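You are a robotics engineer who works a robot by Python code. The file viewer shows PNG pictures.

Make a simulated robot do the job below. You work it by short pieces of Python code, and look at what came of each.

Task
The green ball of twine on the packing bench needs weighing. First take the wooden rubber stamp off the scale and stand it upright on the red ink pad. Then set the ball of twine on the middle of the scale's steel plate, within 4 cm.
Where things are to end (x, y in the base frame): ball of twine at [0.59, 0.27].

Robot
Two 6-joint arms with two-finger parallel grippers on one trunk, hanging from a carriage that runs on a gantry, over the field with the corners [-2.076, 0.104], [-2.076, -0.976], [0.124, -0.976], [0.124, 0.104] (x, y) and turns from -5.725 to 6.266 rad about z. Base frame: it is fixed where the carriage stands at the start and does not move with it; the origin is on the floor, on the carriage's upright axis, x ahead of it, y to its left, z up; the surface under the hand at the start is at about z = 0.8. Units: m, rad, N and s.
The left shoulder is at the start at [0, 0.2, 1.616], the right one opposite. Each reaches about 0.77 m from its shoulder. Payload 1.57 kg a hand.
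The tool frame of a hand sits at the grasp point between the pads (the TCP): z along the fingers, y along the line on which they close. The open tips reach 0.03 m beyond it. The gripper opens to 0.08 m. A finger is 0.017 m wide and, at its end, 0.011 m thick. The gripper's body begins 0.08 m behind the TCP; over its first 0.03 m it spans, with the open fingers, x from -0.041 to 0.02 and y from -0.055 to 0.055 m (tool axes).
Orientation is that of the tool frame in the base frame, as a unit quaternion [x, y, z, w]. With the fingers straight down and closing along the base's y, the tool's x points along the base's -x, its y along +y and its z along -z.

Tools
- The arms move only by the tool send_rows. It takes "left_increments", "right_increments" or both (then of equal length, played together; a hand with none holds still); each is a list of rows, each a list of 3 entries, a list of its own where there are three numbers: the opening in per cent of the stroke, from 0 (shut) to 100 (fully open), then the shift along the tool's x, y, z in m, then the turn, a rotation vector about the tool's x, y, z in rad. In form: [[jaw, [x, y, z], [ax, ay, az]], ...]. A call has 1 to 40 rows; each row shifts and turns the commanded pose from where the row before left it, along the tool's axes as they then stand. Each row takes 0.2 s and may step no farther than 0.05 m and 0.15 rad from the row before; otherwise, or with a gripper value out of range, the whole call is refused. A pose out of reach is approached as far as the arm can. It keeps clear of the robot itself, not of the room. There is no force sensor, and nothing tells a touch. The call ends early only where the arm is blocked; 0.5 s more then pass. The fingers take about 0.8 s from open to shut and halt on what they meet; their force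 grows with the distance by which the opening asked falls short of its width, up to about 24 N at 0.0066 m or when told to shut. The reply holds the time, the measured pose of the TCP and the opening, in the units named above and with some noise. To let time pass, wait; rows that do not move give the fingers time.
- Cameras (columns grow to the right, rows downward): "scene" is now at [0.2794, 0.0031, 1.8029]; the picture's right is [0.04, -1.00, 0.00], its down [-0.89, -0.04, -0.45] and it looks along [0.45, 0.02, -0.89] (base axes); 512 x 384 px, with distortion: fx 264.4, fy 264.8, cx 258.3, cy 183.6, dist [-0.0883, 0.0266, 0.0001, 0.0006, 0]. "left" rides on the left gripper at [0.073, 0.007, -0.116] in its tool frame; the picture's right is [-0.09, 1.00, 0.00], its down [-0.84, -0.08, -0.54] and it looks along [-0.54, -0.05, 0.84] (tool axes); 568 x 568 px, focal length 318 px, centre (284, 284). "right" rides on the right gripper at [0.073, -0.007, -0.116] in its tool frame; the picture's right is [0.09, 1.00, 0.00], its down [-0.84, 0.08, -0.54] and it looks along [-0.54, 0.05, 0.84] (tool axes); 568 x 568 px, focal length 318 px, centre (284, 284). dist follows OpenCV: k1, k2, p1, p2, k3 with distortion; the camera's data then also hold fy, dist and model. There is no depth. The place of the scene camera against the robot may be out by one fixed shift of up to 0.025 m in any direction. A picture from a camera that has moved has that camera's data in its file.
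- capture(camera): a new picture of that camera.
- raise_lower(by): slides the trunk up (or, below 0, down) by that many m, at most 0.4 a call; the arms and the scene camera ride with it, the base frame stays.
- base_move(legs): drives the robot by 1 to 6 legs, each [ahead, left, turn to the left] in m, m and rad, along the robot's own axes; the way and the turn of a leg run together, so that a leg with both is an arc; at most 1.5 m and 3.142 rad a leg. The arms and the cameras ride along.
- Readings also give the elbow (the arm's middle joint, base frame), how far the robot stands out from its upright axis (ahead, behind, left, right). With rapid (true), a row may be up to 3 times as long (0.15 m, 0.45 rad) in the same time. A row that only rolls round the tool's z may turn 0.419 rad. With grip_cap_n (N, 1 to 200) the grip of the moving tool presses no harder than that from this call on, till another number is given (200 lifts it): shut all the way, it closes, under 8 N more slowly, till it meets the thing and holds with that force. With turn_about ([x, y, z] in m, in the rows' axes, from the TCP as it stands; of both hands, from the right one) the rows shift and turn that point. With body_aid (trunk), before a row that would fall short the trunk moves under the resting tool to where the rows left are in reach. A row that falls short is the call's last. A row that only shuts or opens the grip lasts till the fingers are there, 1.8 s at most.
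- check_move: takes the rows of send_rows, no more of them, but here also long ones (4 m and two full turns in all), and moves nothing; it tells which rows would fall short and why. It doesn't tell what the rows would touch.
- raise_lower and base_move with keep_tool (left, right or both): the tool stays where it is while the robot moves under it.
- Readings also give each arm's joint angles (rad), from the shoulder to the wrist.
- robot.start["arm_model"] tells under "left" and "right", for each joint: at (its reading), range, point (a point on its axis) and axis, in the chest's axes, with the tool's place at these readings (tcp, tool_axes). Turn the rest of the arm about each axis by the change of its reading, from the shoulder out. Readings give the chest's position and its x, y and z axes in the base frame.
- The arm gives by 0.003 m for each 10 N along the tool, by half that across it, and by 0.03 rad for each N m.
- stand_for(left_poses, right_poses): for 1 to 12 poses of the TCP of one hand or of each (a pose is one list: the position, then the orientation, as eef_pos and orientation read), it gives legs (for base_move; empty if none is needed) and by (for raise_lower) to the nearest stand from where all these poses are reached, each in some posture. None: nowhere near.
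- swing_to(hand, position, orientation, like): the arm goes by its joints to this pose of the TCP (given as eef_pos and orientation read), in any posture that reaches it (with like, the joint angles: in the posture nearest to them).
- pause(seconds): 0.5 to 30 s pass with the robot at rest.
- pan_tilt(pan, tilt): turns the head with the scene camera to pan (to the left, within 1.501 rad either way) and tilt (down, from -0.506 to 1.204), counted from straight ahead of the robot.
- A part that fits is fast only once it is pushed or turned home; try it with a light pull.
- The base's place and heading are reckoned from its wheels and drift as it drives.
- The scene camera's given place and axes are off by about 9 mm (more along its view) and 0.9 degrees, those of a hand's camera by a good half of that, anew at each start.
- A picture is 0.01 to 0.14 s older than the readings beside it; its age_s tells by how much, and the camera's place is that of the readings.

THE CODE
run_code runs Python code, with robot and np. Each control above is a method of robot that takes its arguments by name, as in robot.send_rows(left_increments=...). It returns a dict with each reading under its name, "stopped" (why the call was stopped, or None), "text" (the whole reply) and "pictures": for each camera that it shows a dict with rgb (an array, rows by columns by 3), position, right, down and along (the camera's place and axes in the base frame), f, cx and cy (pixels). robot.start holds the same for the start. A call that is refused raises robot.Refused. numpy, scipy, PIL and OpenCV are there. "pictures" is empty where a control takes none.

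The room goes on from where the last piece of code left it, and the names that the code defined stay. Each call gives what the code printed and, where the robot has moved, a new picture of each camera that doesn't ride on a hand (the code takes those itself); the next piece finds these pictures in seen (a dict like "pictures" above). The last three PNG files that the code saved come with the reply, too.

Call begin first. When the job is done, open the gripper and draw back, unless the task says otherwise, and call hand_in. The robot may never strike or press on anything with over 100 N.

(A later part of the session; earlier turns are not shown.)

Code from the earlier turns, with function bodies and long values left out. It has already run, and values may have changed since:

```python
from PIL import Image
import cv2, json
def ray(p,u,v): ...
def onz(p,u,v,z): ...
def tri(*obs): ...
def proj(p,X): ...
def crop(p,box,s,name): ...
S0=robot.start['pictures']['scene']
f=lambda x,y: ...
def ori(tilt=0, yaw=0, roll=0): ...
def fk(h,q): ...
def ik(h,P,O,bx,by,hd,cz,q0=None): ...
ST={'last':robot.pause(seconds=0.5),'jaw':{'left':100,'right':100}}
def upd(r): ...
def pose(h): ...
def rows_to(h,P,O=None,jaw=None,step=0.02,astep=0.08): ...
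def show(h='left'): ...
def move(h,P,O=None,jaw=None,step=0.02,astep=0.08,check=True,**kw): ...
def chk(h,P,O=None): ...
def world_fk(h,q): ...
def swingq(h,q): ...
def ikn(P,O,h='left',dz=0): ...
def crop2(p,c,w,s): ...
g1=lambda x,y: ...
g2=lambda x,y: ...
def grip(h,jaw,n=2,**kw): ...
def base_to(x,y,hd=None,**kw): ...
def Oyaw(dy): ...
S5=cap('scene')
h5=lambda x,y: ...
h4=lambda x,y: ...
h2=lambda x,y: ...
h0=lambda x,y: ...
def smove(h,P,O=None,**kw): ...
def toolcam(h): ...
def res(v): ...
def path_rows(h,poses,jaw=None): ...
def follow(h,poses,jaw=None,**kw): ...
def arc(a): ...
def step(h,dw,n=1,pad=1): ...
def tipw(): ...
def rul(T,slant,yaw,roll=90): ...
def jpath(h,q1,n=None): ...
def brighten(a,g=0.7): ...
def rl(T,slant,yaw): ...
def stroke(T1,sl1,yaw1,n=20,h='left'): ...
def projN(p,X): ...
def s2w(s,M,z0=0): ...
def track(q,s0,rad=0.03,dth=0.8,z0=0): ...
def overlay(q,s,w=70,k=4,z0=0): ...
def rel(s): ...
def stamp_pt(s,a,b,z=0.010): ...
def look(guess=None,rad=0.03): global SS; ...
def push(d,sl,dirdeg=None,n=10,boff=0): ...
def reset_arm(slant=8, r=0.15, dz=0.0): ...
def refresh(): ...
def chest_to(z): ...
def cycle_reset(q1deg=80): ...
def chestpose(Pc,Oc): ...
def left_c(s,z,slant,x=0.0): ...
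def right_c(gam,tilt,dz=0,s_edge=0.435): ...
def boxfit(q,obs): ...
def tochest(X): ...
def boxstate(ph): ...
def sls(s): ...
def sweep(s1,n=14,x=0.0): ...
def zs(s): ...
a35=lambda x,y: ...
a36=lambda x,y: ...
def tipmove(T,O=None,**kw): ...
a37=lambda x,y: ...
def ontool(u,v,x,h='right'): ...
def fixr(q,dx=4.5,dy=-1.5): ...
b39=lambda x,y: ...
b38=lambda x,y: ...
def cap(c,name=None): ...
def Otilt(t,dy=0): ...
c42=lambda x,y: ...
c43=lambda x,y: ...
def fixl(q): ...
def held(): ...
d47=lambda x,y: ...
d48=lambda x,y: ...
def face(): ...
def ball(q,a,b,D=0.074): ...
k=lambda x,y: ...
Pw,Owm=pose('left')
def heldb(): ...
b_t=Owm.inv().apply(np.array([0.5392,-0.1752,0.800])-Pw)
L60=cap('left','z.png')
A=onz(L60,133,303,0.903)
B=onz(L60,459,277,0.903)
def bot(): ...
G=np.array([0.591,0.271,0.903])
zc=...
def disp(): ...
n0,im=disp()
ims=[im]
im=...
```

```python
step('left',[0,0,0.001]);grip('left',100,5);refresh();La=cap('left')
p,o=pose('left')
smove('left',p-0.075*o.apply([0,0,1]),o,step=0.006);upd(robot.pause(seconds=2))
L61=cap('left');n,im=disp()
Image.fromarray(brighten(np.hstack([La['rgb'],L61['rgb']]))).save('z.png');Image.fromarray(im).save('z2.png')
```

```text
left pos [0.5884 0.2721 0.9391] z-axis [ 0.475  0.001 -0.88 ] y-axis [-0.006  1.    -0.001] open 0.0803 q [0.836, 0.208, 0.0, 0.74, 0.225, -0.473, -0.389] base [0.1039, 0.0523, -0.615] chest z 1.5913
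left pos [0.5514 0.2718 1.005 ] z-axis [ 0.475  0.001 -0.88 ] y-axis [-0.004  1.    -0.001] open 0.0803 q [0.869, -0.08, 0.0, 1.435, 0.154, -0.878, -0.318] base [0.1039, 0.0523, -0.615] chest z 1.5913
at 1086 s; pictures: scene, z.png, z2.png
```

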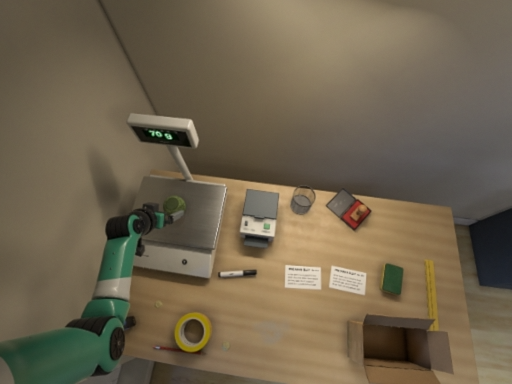

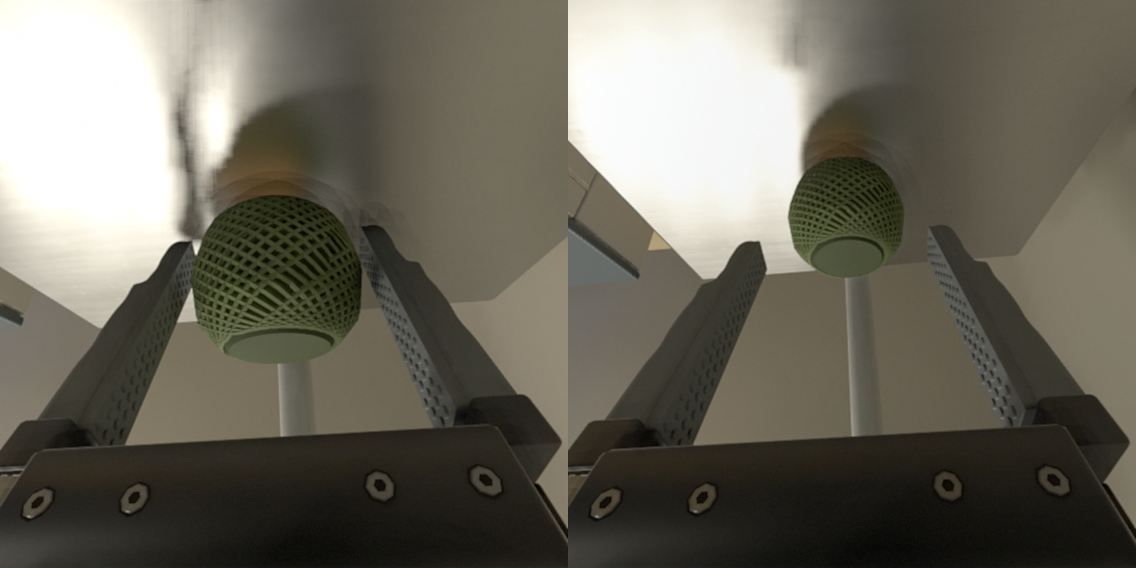

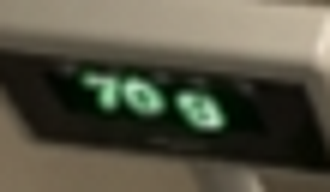

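```python
X=ball(L61,(220,217),(337,211))
A=onz(L61,134,280,0.903);B=onz(L61,450,255,0.903);print('plate centre',(A+B)/2-[0.114,0,0])
chest_to(1.635)
smove('left',[0.44,0.22,1.10],ori(42,-10,0));refresh()
follow('left',jpath('left',[0,-0.45,0,2.1,0,-0.8,0],20))
base_to(0.0,-0.3);base_to(0.0024,-0.5051,0);base_to(0.0024,-0.5051)
upd(robot.pan_tilt(pan=0.0,tilt=1.2))
S50=cap('scene')
Image.fromarray(np.hstack([crop2(S5,(250,240),95,4),crop2(S50,(250,240),95,4)])).save('z.png')
```

```text
ball [0.59   0.2713 0.9352] in tool [-0.0008 -0.0008  0.0796]
plate centre [0.59483672 0.27335333 0.903     ]
left pos [0.4409 0.2195 1.1005] z-axis [ 0.659 -0.115 -0.744] y-axis [0.181 0.984 0.007] open 0.0803 q [1.033, -0.583, 0.0, 1.885, 0.579, -0.745, -0.92] base [0.1039, 0.0523, -0.615] chest z 1.6327
left pos [0.4682 0.0386 1.1818] z-axis [ 0.614 -0.437 -0.657] y-axis [ 0.577  0.817 -0.004] open 0.0803 q [0.003, -0.457, 0.0, 2.1, 0.002, -0.789, 0.002] base [0.1039, 0.0523, -0.615] chest z 1.6327
left pos [ 0.3637 -0.3125  1.1825] z-axis [ 0.614 -0.437 -0.657] y-axis [ 0.577  0.817 -0.004] open 0.0803 q [0.003, -0.457, 0.0, 2.1, 0.003, -0.787, 0.0] base [-0.0007, -0.2993, -0.616] chest z 1.6346
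left pos [ 0.3083 -0.3084  1.1814] z-axis [ 0.755 -0.008 -0.656] y-axis [ 0.008  1.    -0.003] open 0.0803 q [0.003, -0.457, 0.0, 2.1, 0.003, -0.787, 0.0] base [0.0042, -0.5071, -0.013] chest z 1.6332
Traceback (most recent call last):
  File "code128", line 7, in <module>
    base_to(0.0,-0.3);base_to(0.0024,-0.5051,0);base_to(0.0024,-0.5051)
                                                ~~~~~~~^^^^^^^^^^^^^^^^
  File "code17", line 9, in base_to
    r=upd(robot.base_move(legs=legs,**kw));show();return r
          ~~~~~~~~~~~~~~~^^^^^^^^^^^^^^^^
Refused: legs must be a list of 1 to 6 entries
at 1101 s; pictures: scene
```

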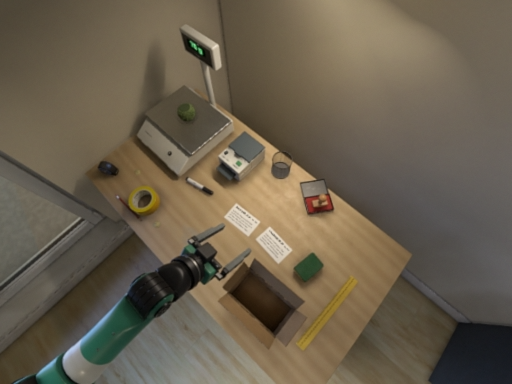

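```python
swingq('left',[1.0,-0.45,0,2.1,0,-0.8,0])
upd(robot.pan_tilt(pan=0.013,tilt=1.2))
S50=cap('scene')
Image.fromarray(np.hstack([crop2(S5,(250,240),90,4),crop2(S50,(250,240),90,4)])).save('z.png')
Image.fromarray(brighten(np.hstack([crop2(S5,(245,288),50,7),crop2(S50,(245,288),50,7)]))).save('z2.png')
```

```text
to [ 0.173 -0.05   1.183]
left pos [ 0.1732 -0.0506  1.1824] z-axis [ 0.413  0.629 -0.658] y-axis [-0.836  0.548 -0.001] open 0.0803 q [1.002, -0.445, 0.0, 2.096, 0.003, -0.798, -0.002] base [0.0041, -0.5076, -0.013] chest z 1.6332
box (160, 150, 340, 330) scale 4
box (160, 150, 340, 330) scale 4
box (195, 238, 295, 338) scale 7
box (195, 238, 295, 338) scale 7
at 1104 s; pictures: scene, z.png, z2.png
```

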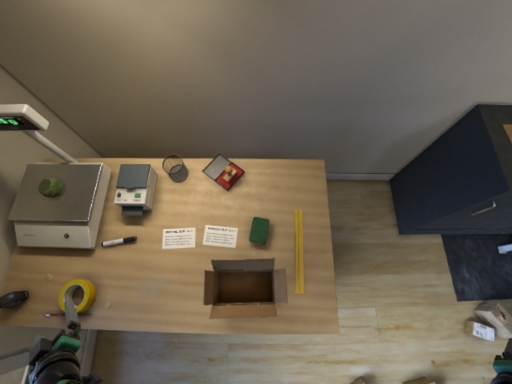

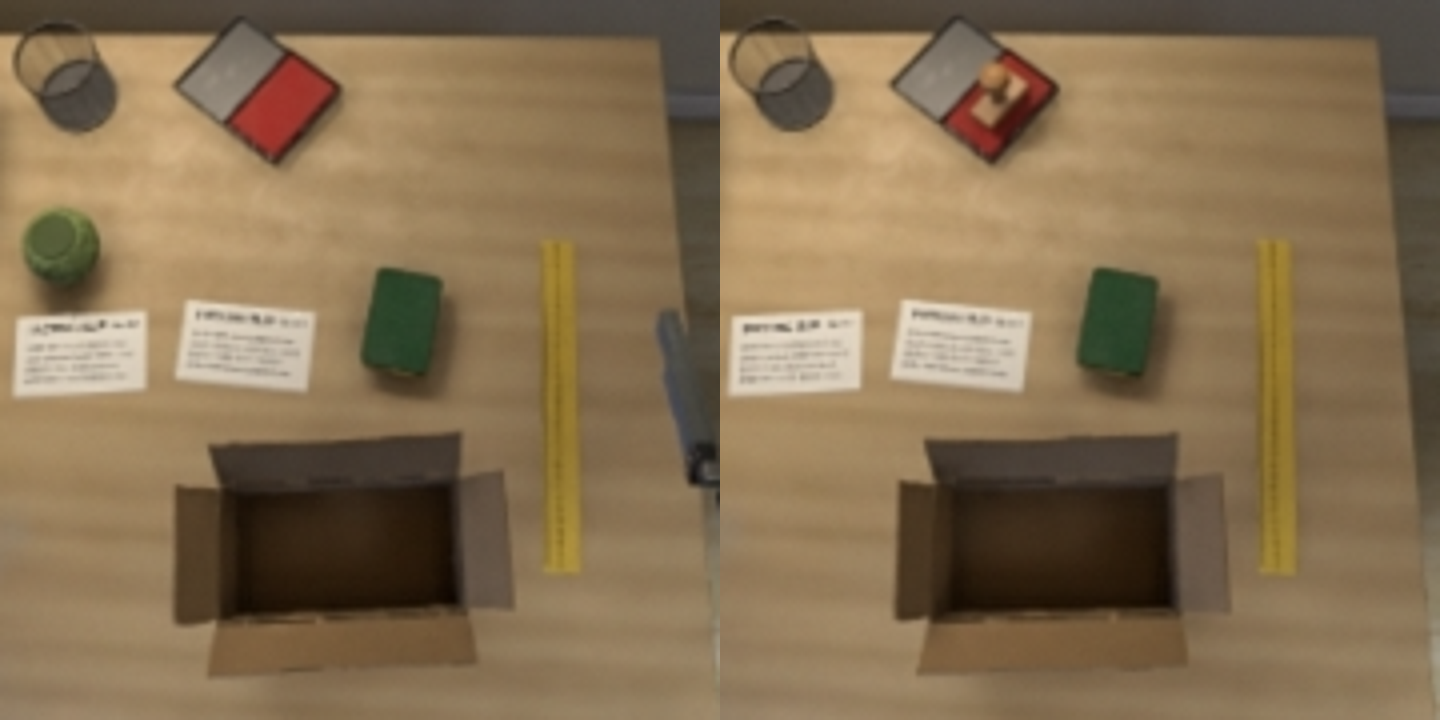

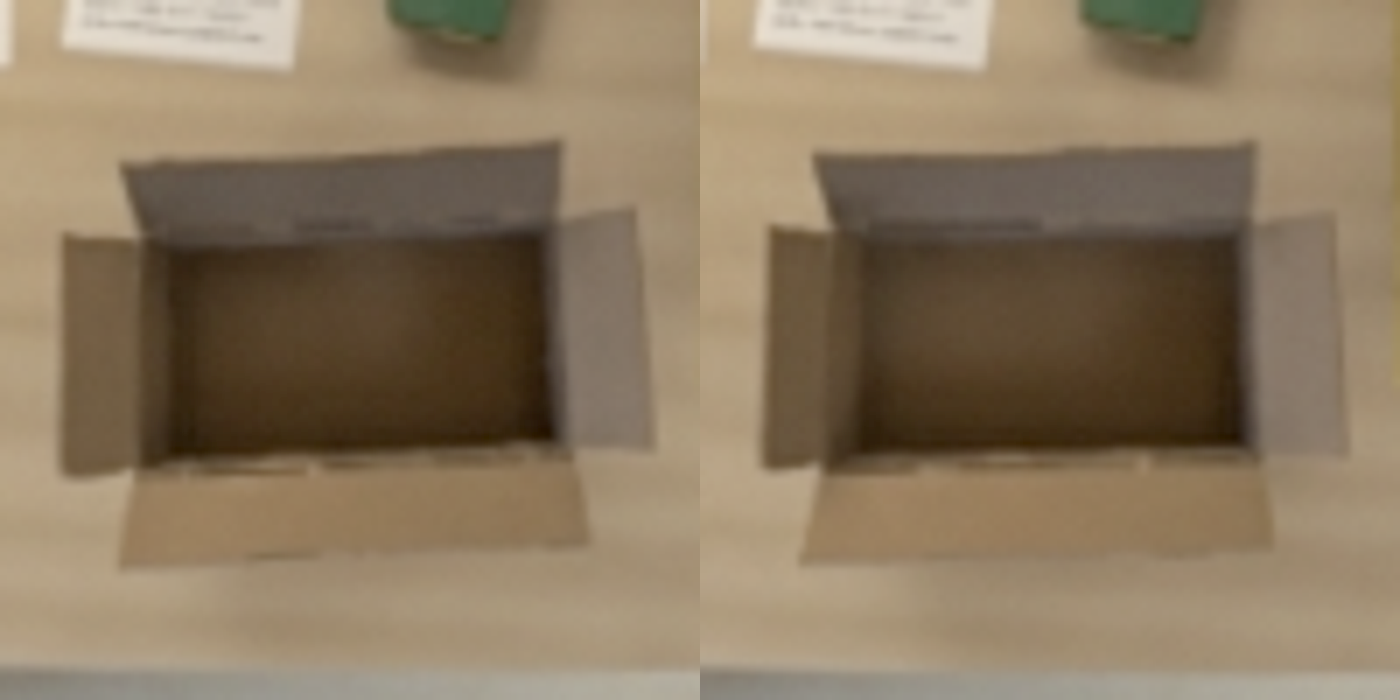

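```python
grip('left',0,5)
follow('left',jpath('left',[-0.15,-0.45,0,1.95,0,-0.85,0.15],24))
Of=ori(30,2,0)
smove('left',np.array([0.262,-0.37,1.0])-0.03*Of.apply([0,0,1]),Of,step=0.012);refresh();Fa=cap('left')
smove('left',np.array([0.262,-0.375,0.96])-0.03*Of.apply([0,0,1]),Of,step=0.008);refresh();Fb=cap('left')
Image.fromarray(brighten(np.hstack([Fa['rgb'],Fb['rgb']]))).save('z.png')
```

```text
left pos [ 0.1732 -0.0507  1.1824] z-axis [ 0.413  0.629 -0.658] y-axis [-0.836  0.548 -0.001] open 0.0003 q [0.998, -0.445, 0.0, 2.096, -0.003, -0.798, 0.005] base [0.0041, -0.5076, -0.013] chest z 1.6332
left pos [ 0.2673 -0.3469  1.1182] z-axis [ 0.596 -0.107 -0.796] y-axis [ 0.047  0.994 -0.098] open 0.0003 q [-0.131, -0.452, 0.0, 1.955, 0.024, -0.852, 0.117] base [0.0041, -0.5076, -0.013] chest z 1.6332
left pos [ 0.2467 -0.371   1.0246] z-axis [ 0.502  0.028 -0.865] y-axis [-0.043  0.999  0.007] open 0.0003 q [-0.492, -0.309, 0.0, 1.518, -0.382, -0.789, 0.756] base [0.0041, -0.5076, -0.013] chest z 1.6332
left pos [ 0.2476 -0.3751  0.9862] z-axis [ 0.5    0.021 -0.866] y-axis [-0.033  0.999  0.006] open 0.0003 q [-0.508, -0.223, 0.0, 1.255, -0.473, -0.628, 0.88] base [0.0041, -0.5076, -0.013] chest z 1.6332
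at 1117 s; pictures: scene, z.png
```

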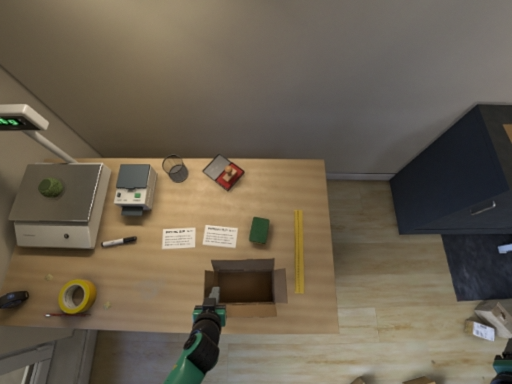

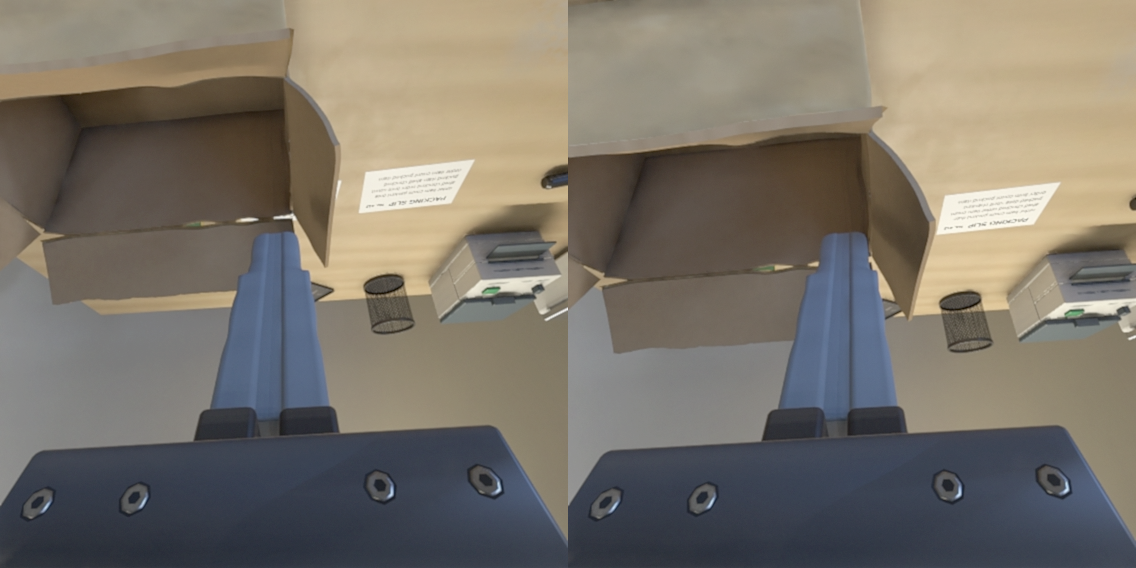

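```python
tp,_=tri((Fa,327,266),(Fb,342,319));hg,_=tri((Fa,294,212),(Fb,302,258));tn,_=tri((Fa,338,146),(Fb,365,220));hn,_=tri((Fa,286,77),(Fb,303,133))
print(tp,hg,tn,hn,np.degrees(np.arctan2((tp-hg)[1],(tp-hg)[2])),np.degrees(np.arctan2((tn-hn)[1],(tn-hn)[2])))
ims=[]
for y in [-0.358,-0.353]:
    p,o=pose('left');step('left',[0,y-(p+o.apply([0,0,0.03]))[1],0],n=4);refresh()
    q=cap('left');p,o=pose('left');print((p+o.apply([0,0,0.03])).round(4),proj(q,tp).round(1),proj(q,tn).round(1))
    im=brighten(q['rgb']).copy()
    for X in (tp,tn,hg,hn): cv2.circle(im,tuple(int(round(v)) for v in proj(q,X)),2,(255,0,0),-1)
    ims.append(cv2.resize(im[110:350,200:400],None,fx=3,fy=3,interpolation=cv2.INTER_CUBIC))
Image.fromarray(np.hstack(ims)).save('z.png')
```

```text
[ 0.3107 -0.339   0.9828] [ 0.3025 -0.3592  0.9423] [ 0.216  -0.3433  0.9817] [ 0.211  -0.3617  0.9412] 26.50843481258714 24.433295100630158
[ 0.2618 -0.3581  0.9601] [316.3 323.2] [319.  227.4]
[ 0.2618 -0.3526  0.9603] [307.6 322.7] [303.3 226.3]
at 1121 s; pictures: scene, z.png
```

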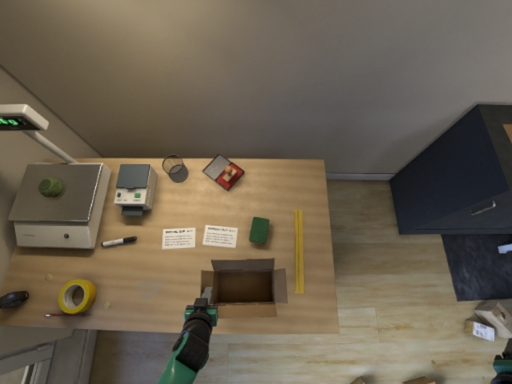

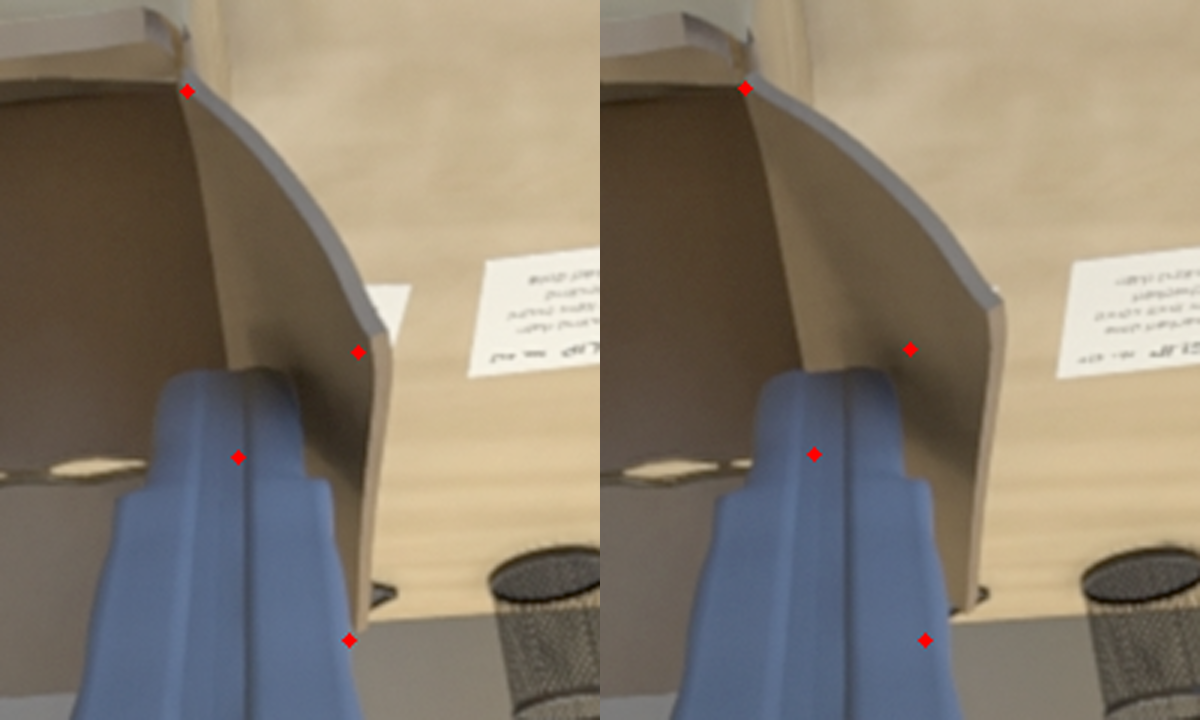

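```python
step('left',[0,-0.015,0.01],n=3);refresh()
smove('left',[0.25,-0.35,1.10],ori(38,0,0));refresh()
grip('left',100,4);grip('right',100,4)
swingq('left',[1.0,-0.45,0,2.1,0,-0.8,0])
S51=cap('scene')
Image.fromarray(brighten(np.hstack([crop2(S5,(245,288),50,6),crop2(S51,(245,288),50,6)]))).save('z2.png')
swingq('left',[0,-0.5,0,2.15,0,-0.8,0])
base_to(0.0027,0.0021);upd(robot.pan_tilt(pan=0.053,tilt=1.108));upd(robot.pause(seconds=3))
S52=cap('scene')
Image.fromarray(np.vstack([np.array(Image.fromarray(i['rgb']).crop((110,110,490,384)).resize((1140,822),Image.LANCZOS)) for i in (S0,S52)])).save('z.png')
```

```text
left pos [ 0.2498 -0.3502  1.1019] z-axis [ 0.613 -0.002 -0.79 ] y-axis [-0.002  1.    -0.005] open 0.0003 q [-0.372, -0.48, 0.0, 1.89, -0.318, -0.812, 0.536] base [0.0041, -0.5076, -0.013] chest z 1.6332
left pos [ 0.25   -0.3503  1.1019] z-axis [ 0.615 -0.002 -0.789] y-axis [-0.002  1.    -0.005] open 0.0804 q [-0.372, -0.48, 0.0, 1.888, -0.319, -0.81, 0.538] base [0.0041, -0.5076, -0.013] chest z 1.6332
right pos [ 0.1285 -1.0506  1.2221] z-axis [ 0.296 -0.787 -0.54 ] y-axis [ 0.936  0.353 -0.001] open 0.0802 q [1.206, -0.305, 0.0, 2.058, 0.009, -0.75, -0.01] base [0.0041, -0.5076, -0.013] chest z 1.6332
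to [ 0.173 -0.051  1.183]
left pos [ 0.1733 -0.051   1.1824] z-axis [ 0.416  0.624 -0.661] y-axis [-0.833  0.553 -0.001] open 0.0804 q [1.005, -0.445, 0.0, 2.096, 0.01, -0.805, -0.012] base [0.0041, -0.5076, -0.013] chest z 1.6332
box (195, 238, 295, 338) scale 6
box (195, 238, 295, 338) scale 6
to [ 0.296 -0.308  1.188]
left pos [ 0.2953 -0.3082  1.1883] z-axis [ 0.749 -0.008 -0.662] y-axis [ 0.008  1.    -0.003] open 0.0804 q [0.003, -0.496, 0.0, 2.152, 0.0, -0.81, 0.002] base [0.0041, -0.5076, -0.013] chest z 1.6332
left pos [0.2946 0.1976 1.189 ] z-axis [ 0.748 -0.011 -0.664] y-axis [ 0.011  1.    -0.004] open 0.0804 q [0.003, -0.496, 0.0, 2.15, 0.003, -0.81, 0.0] base [0.0006, 0.0028, -0.014] chest z 1.6328
at 1140 s; pictures: scene, z2.png, z.png
```

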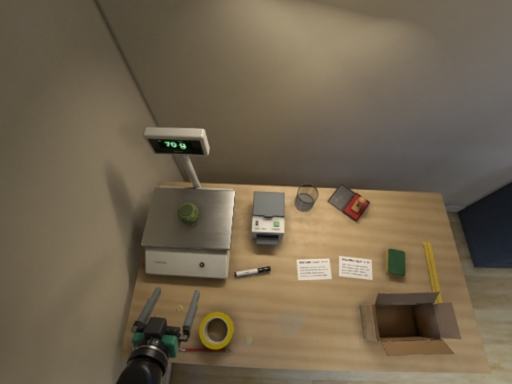

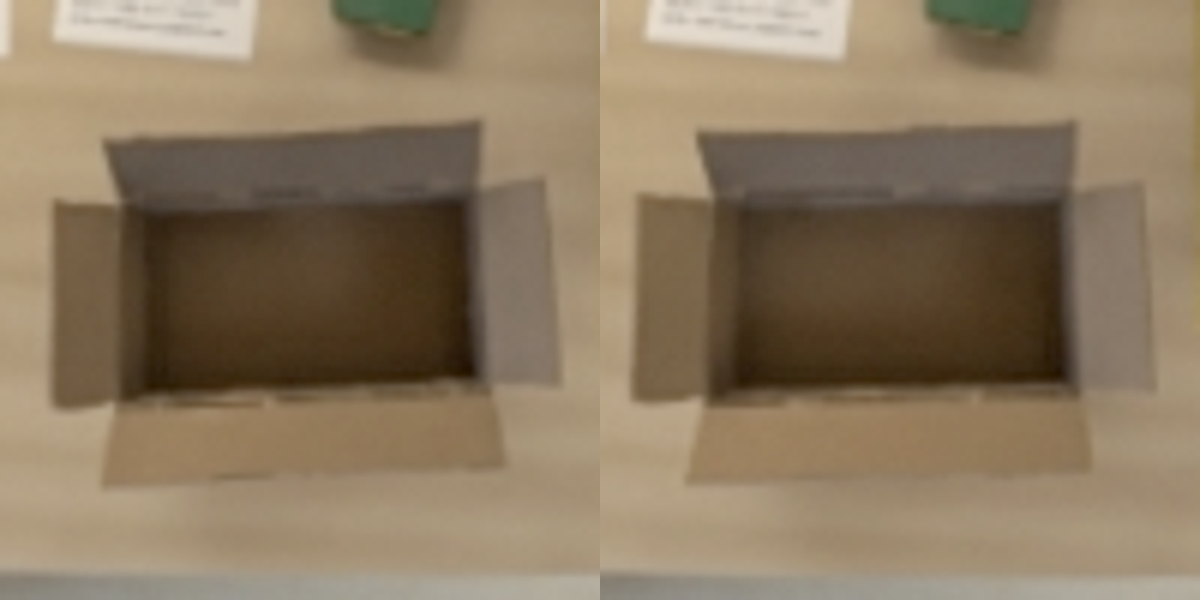

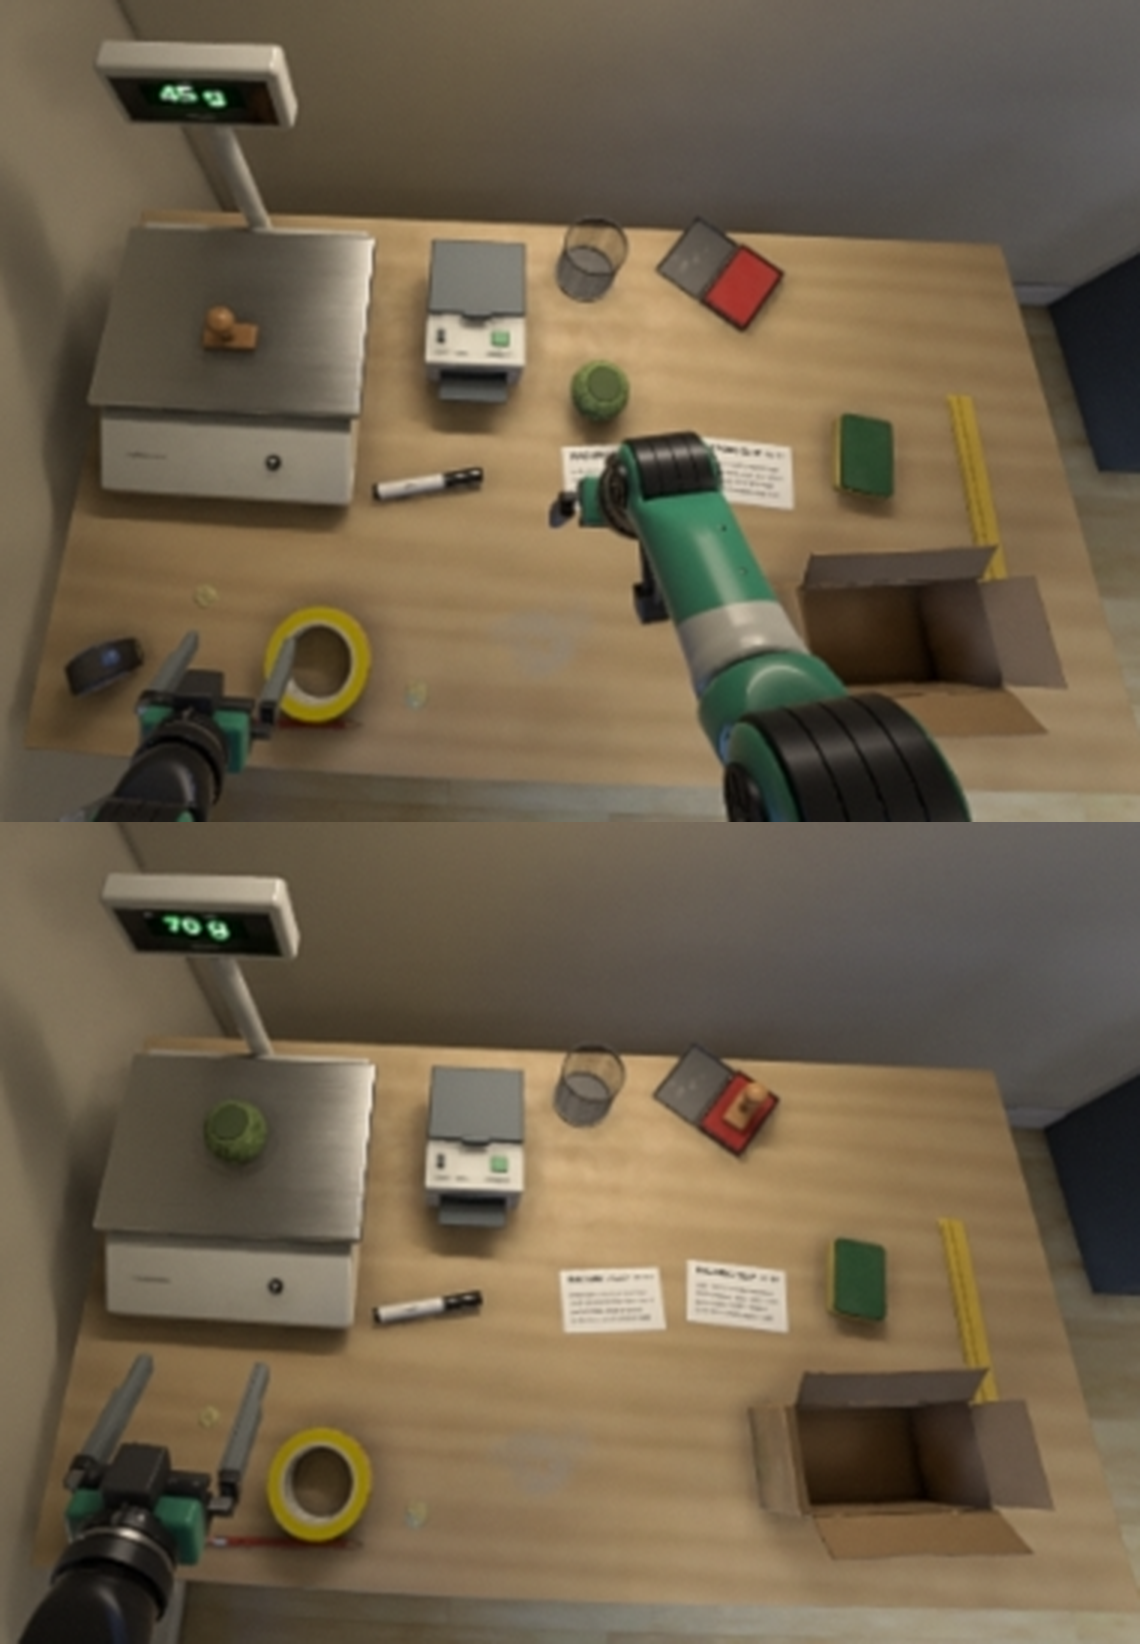

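Request:
hand_in()

```text
Handed in.
```

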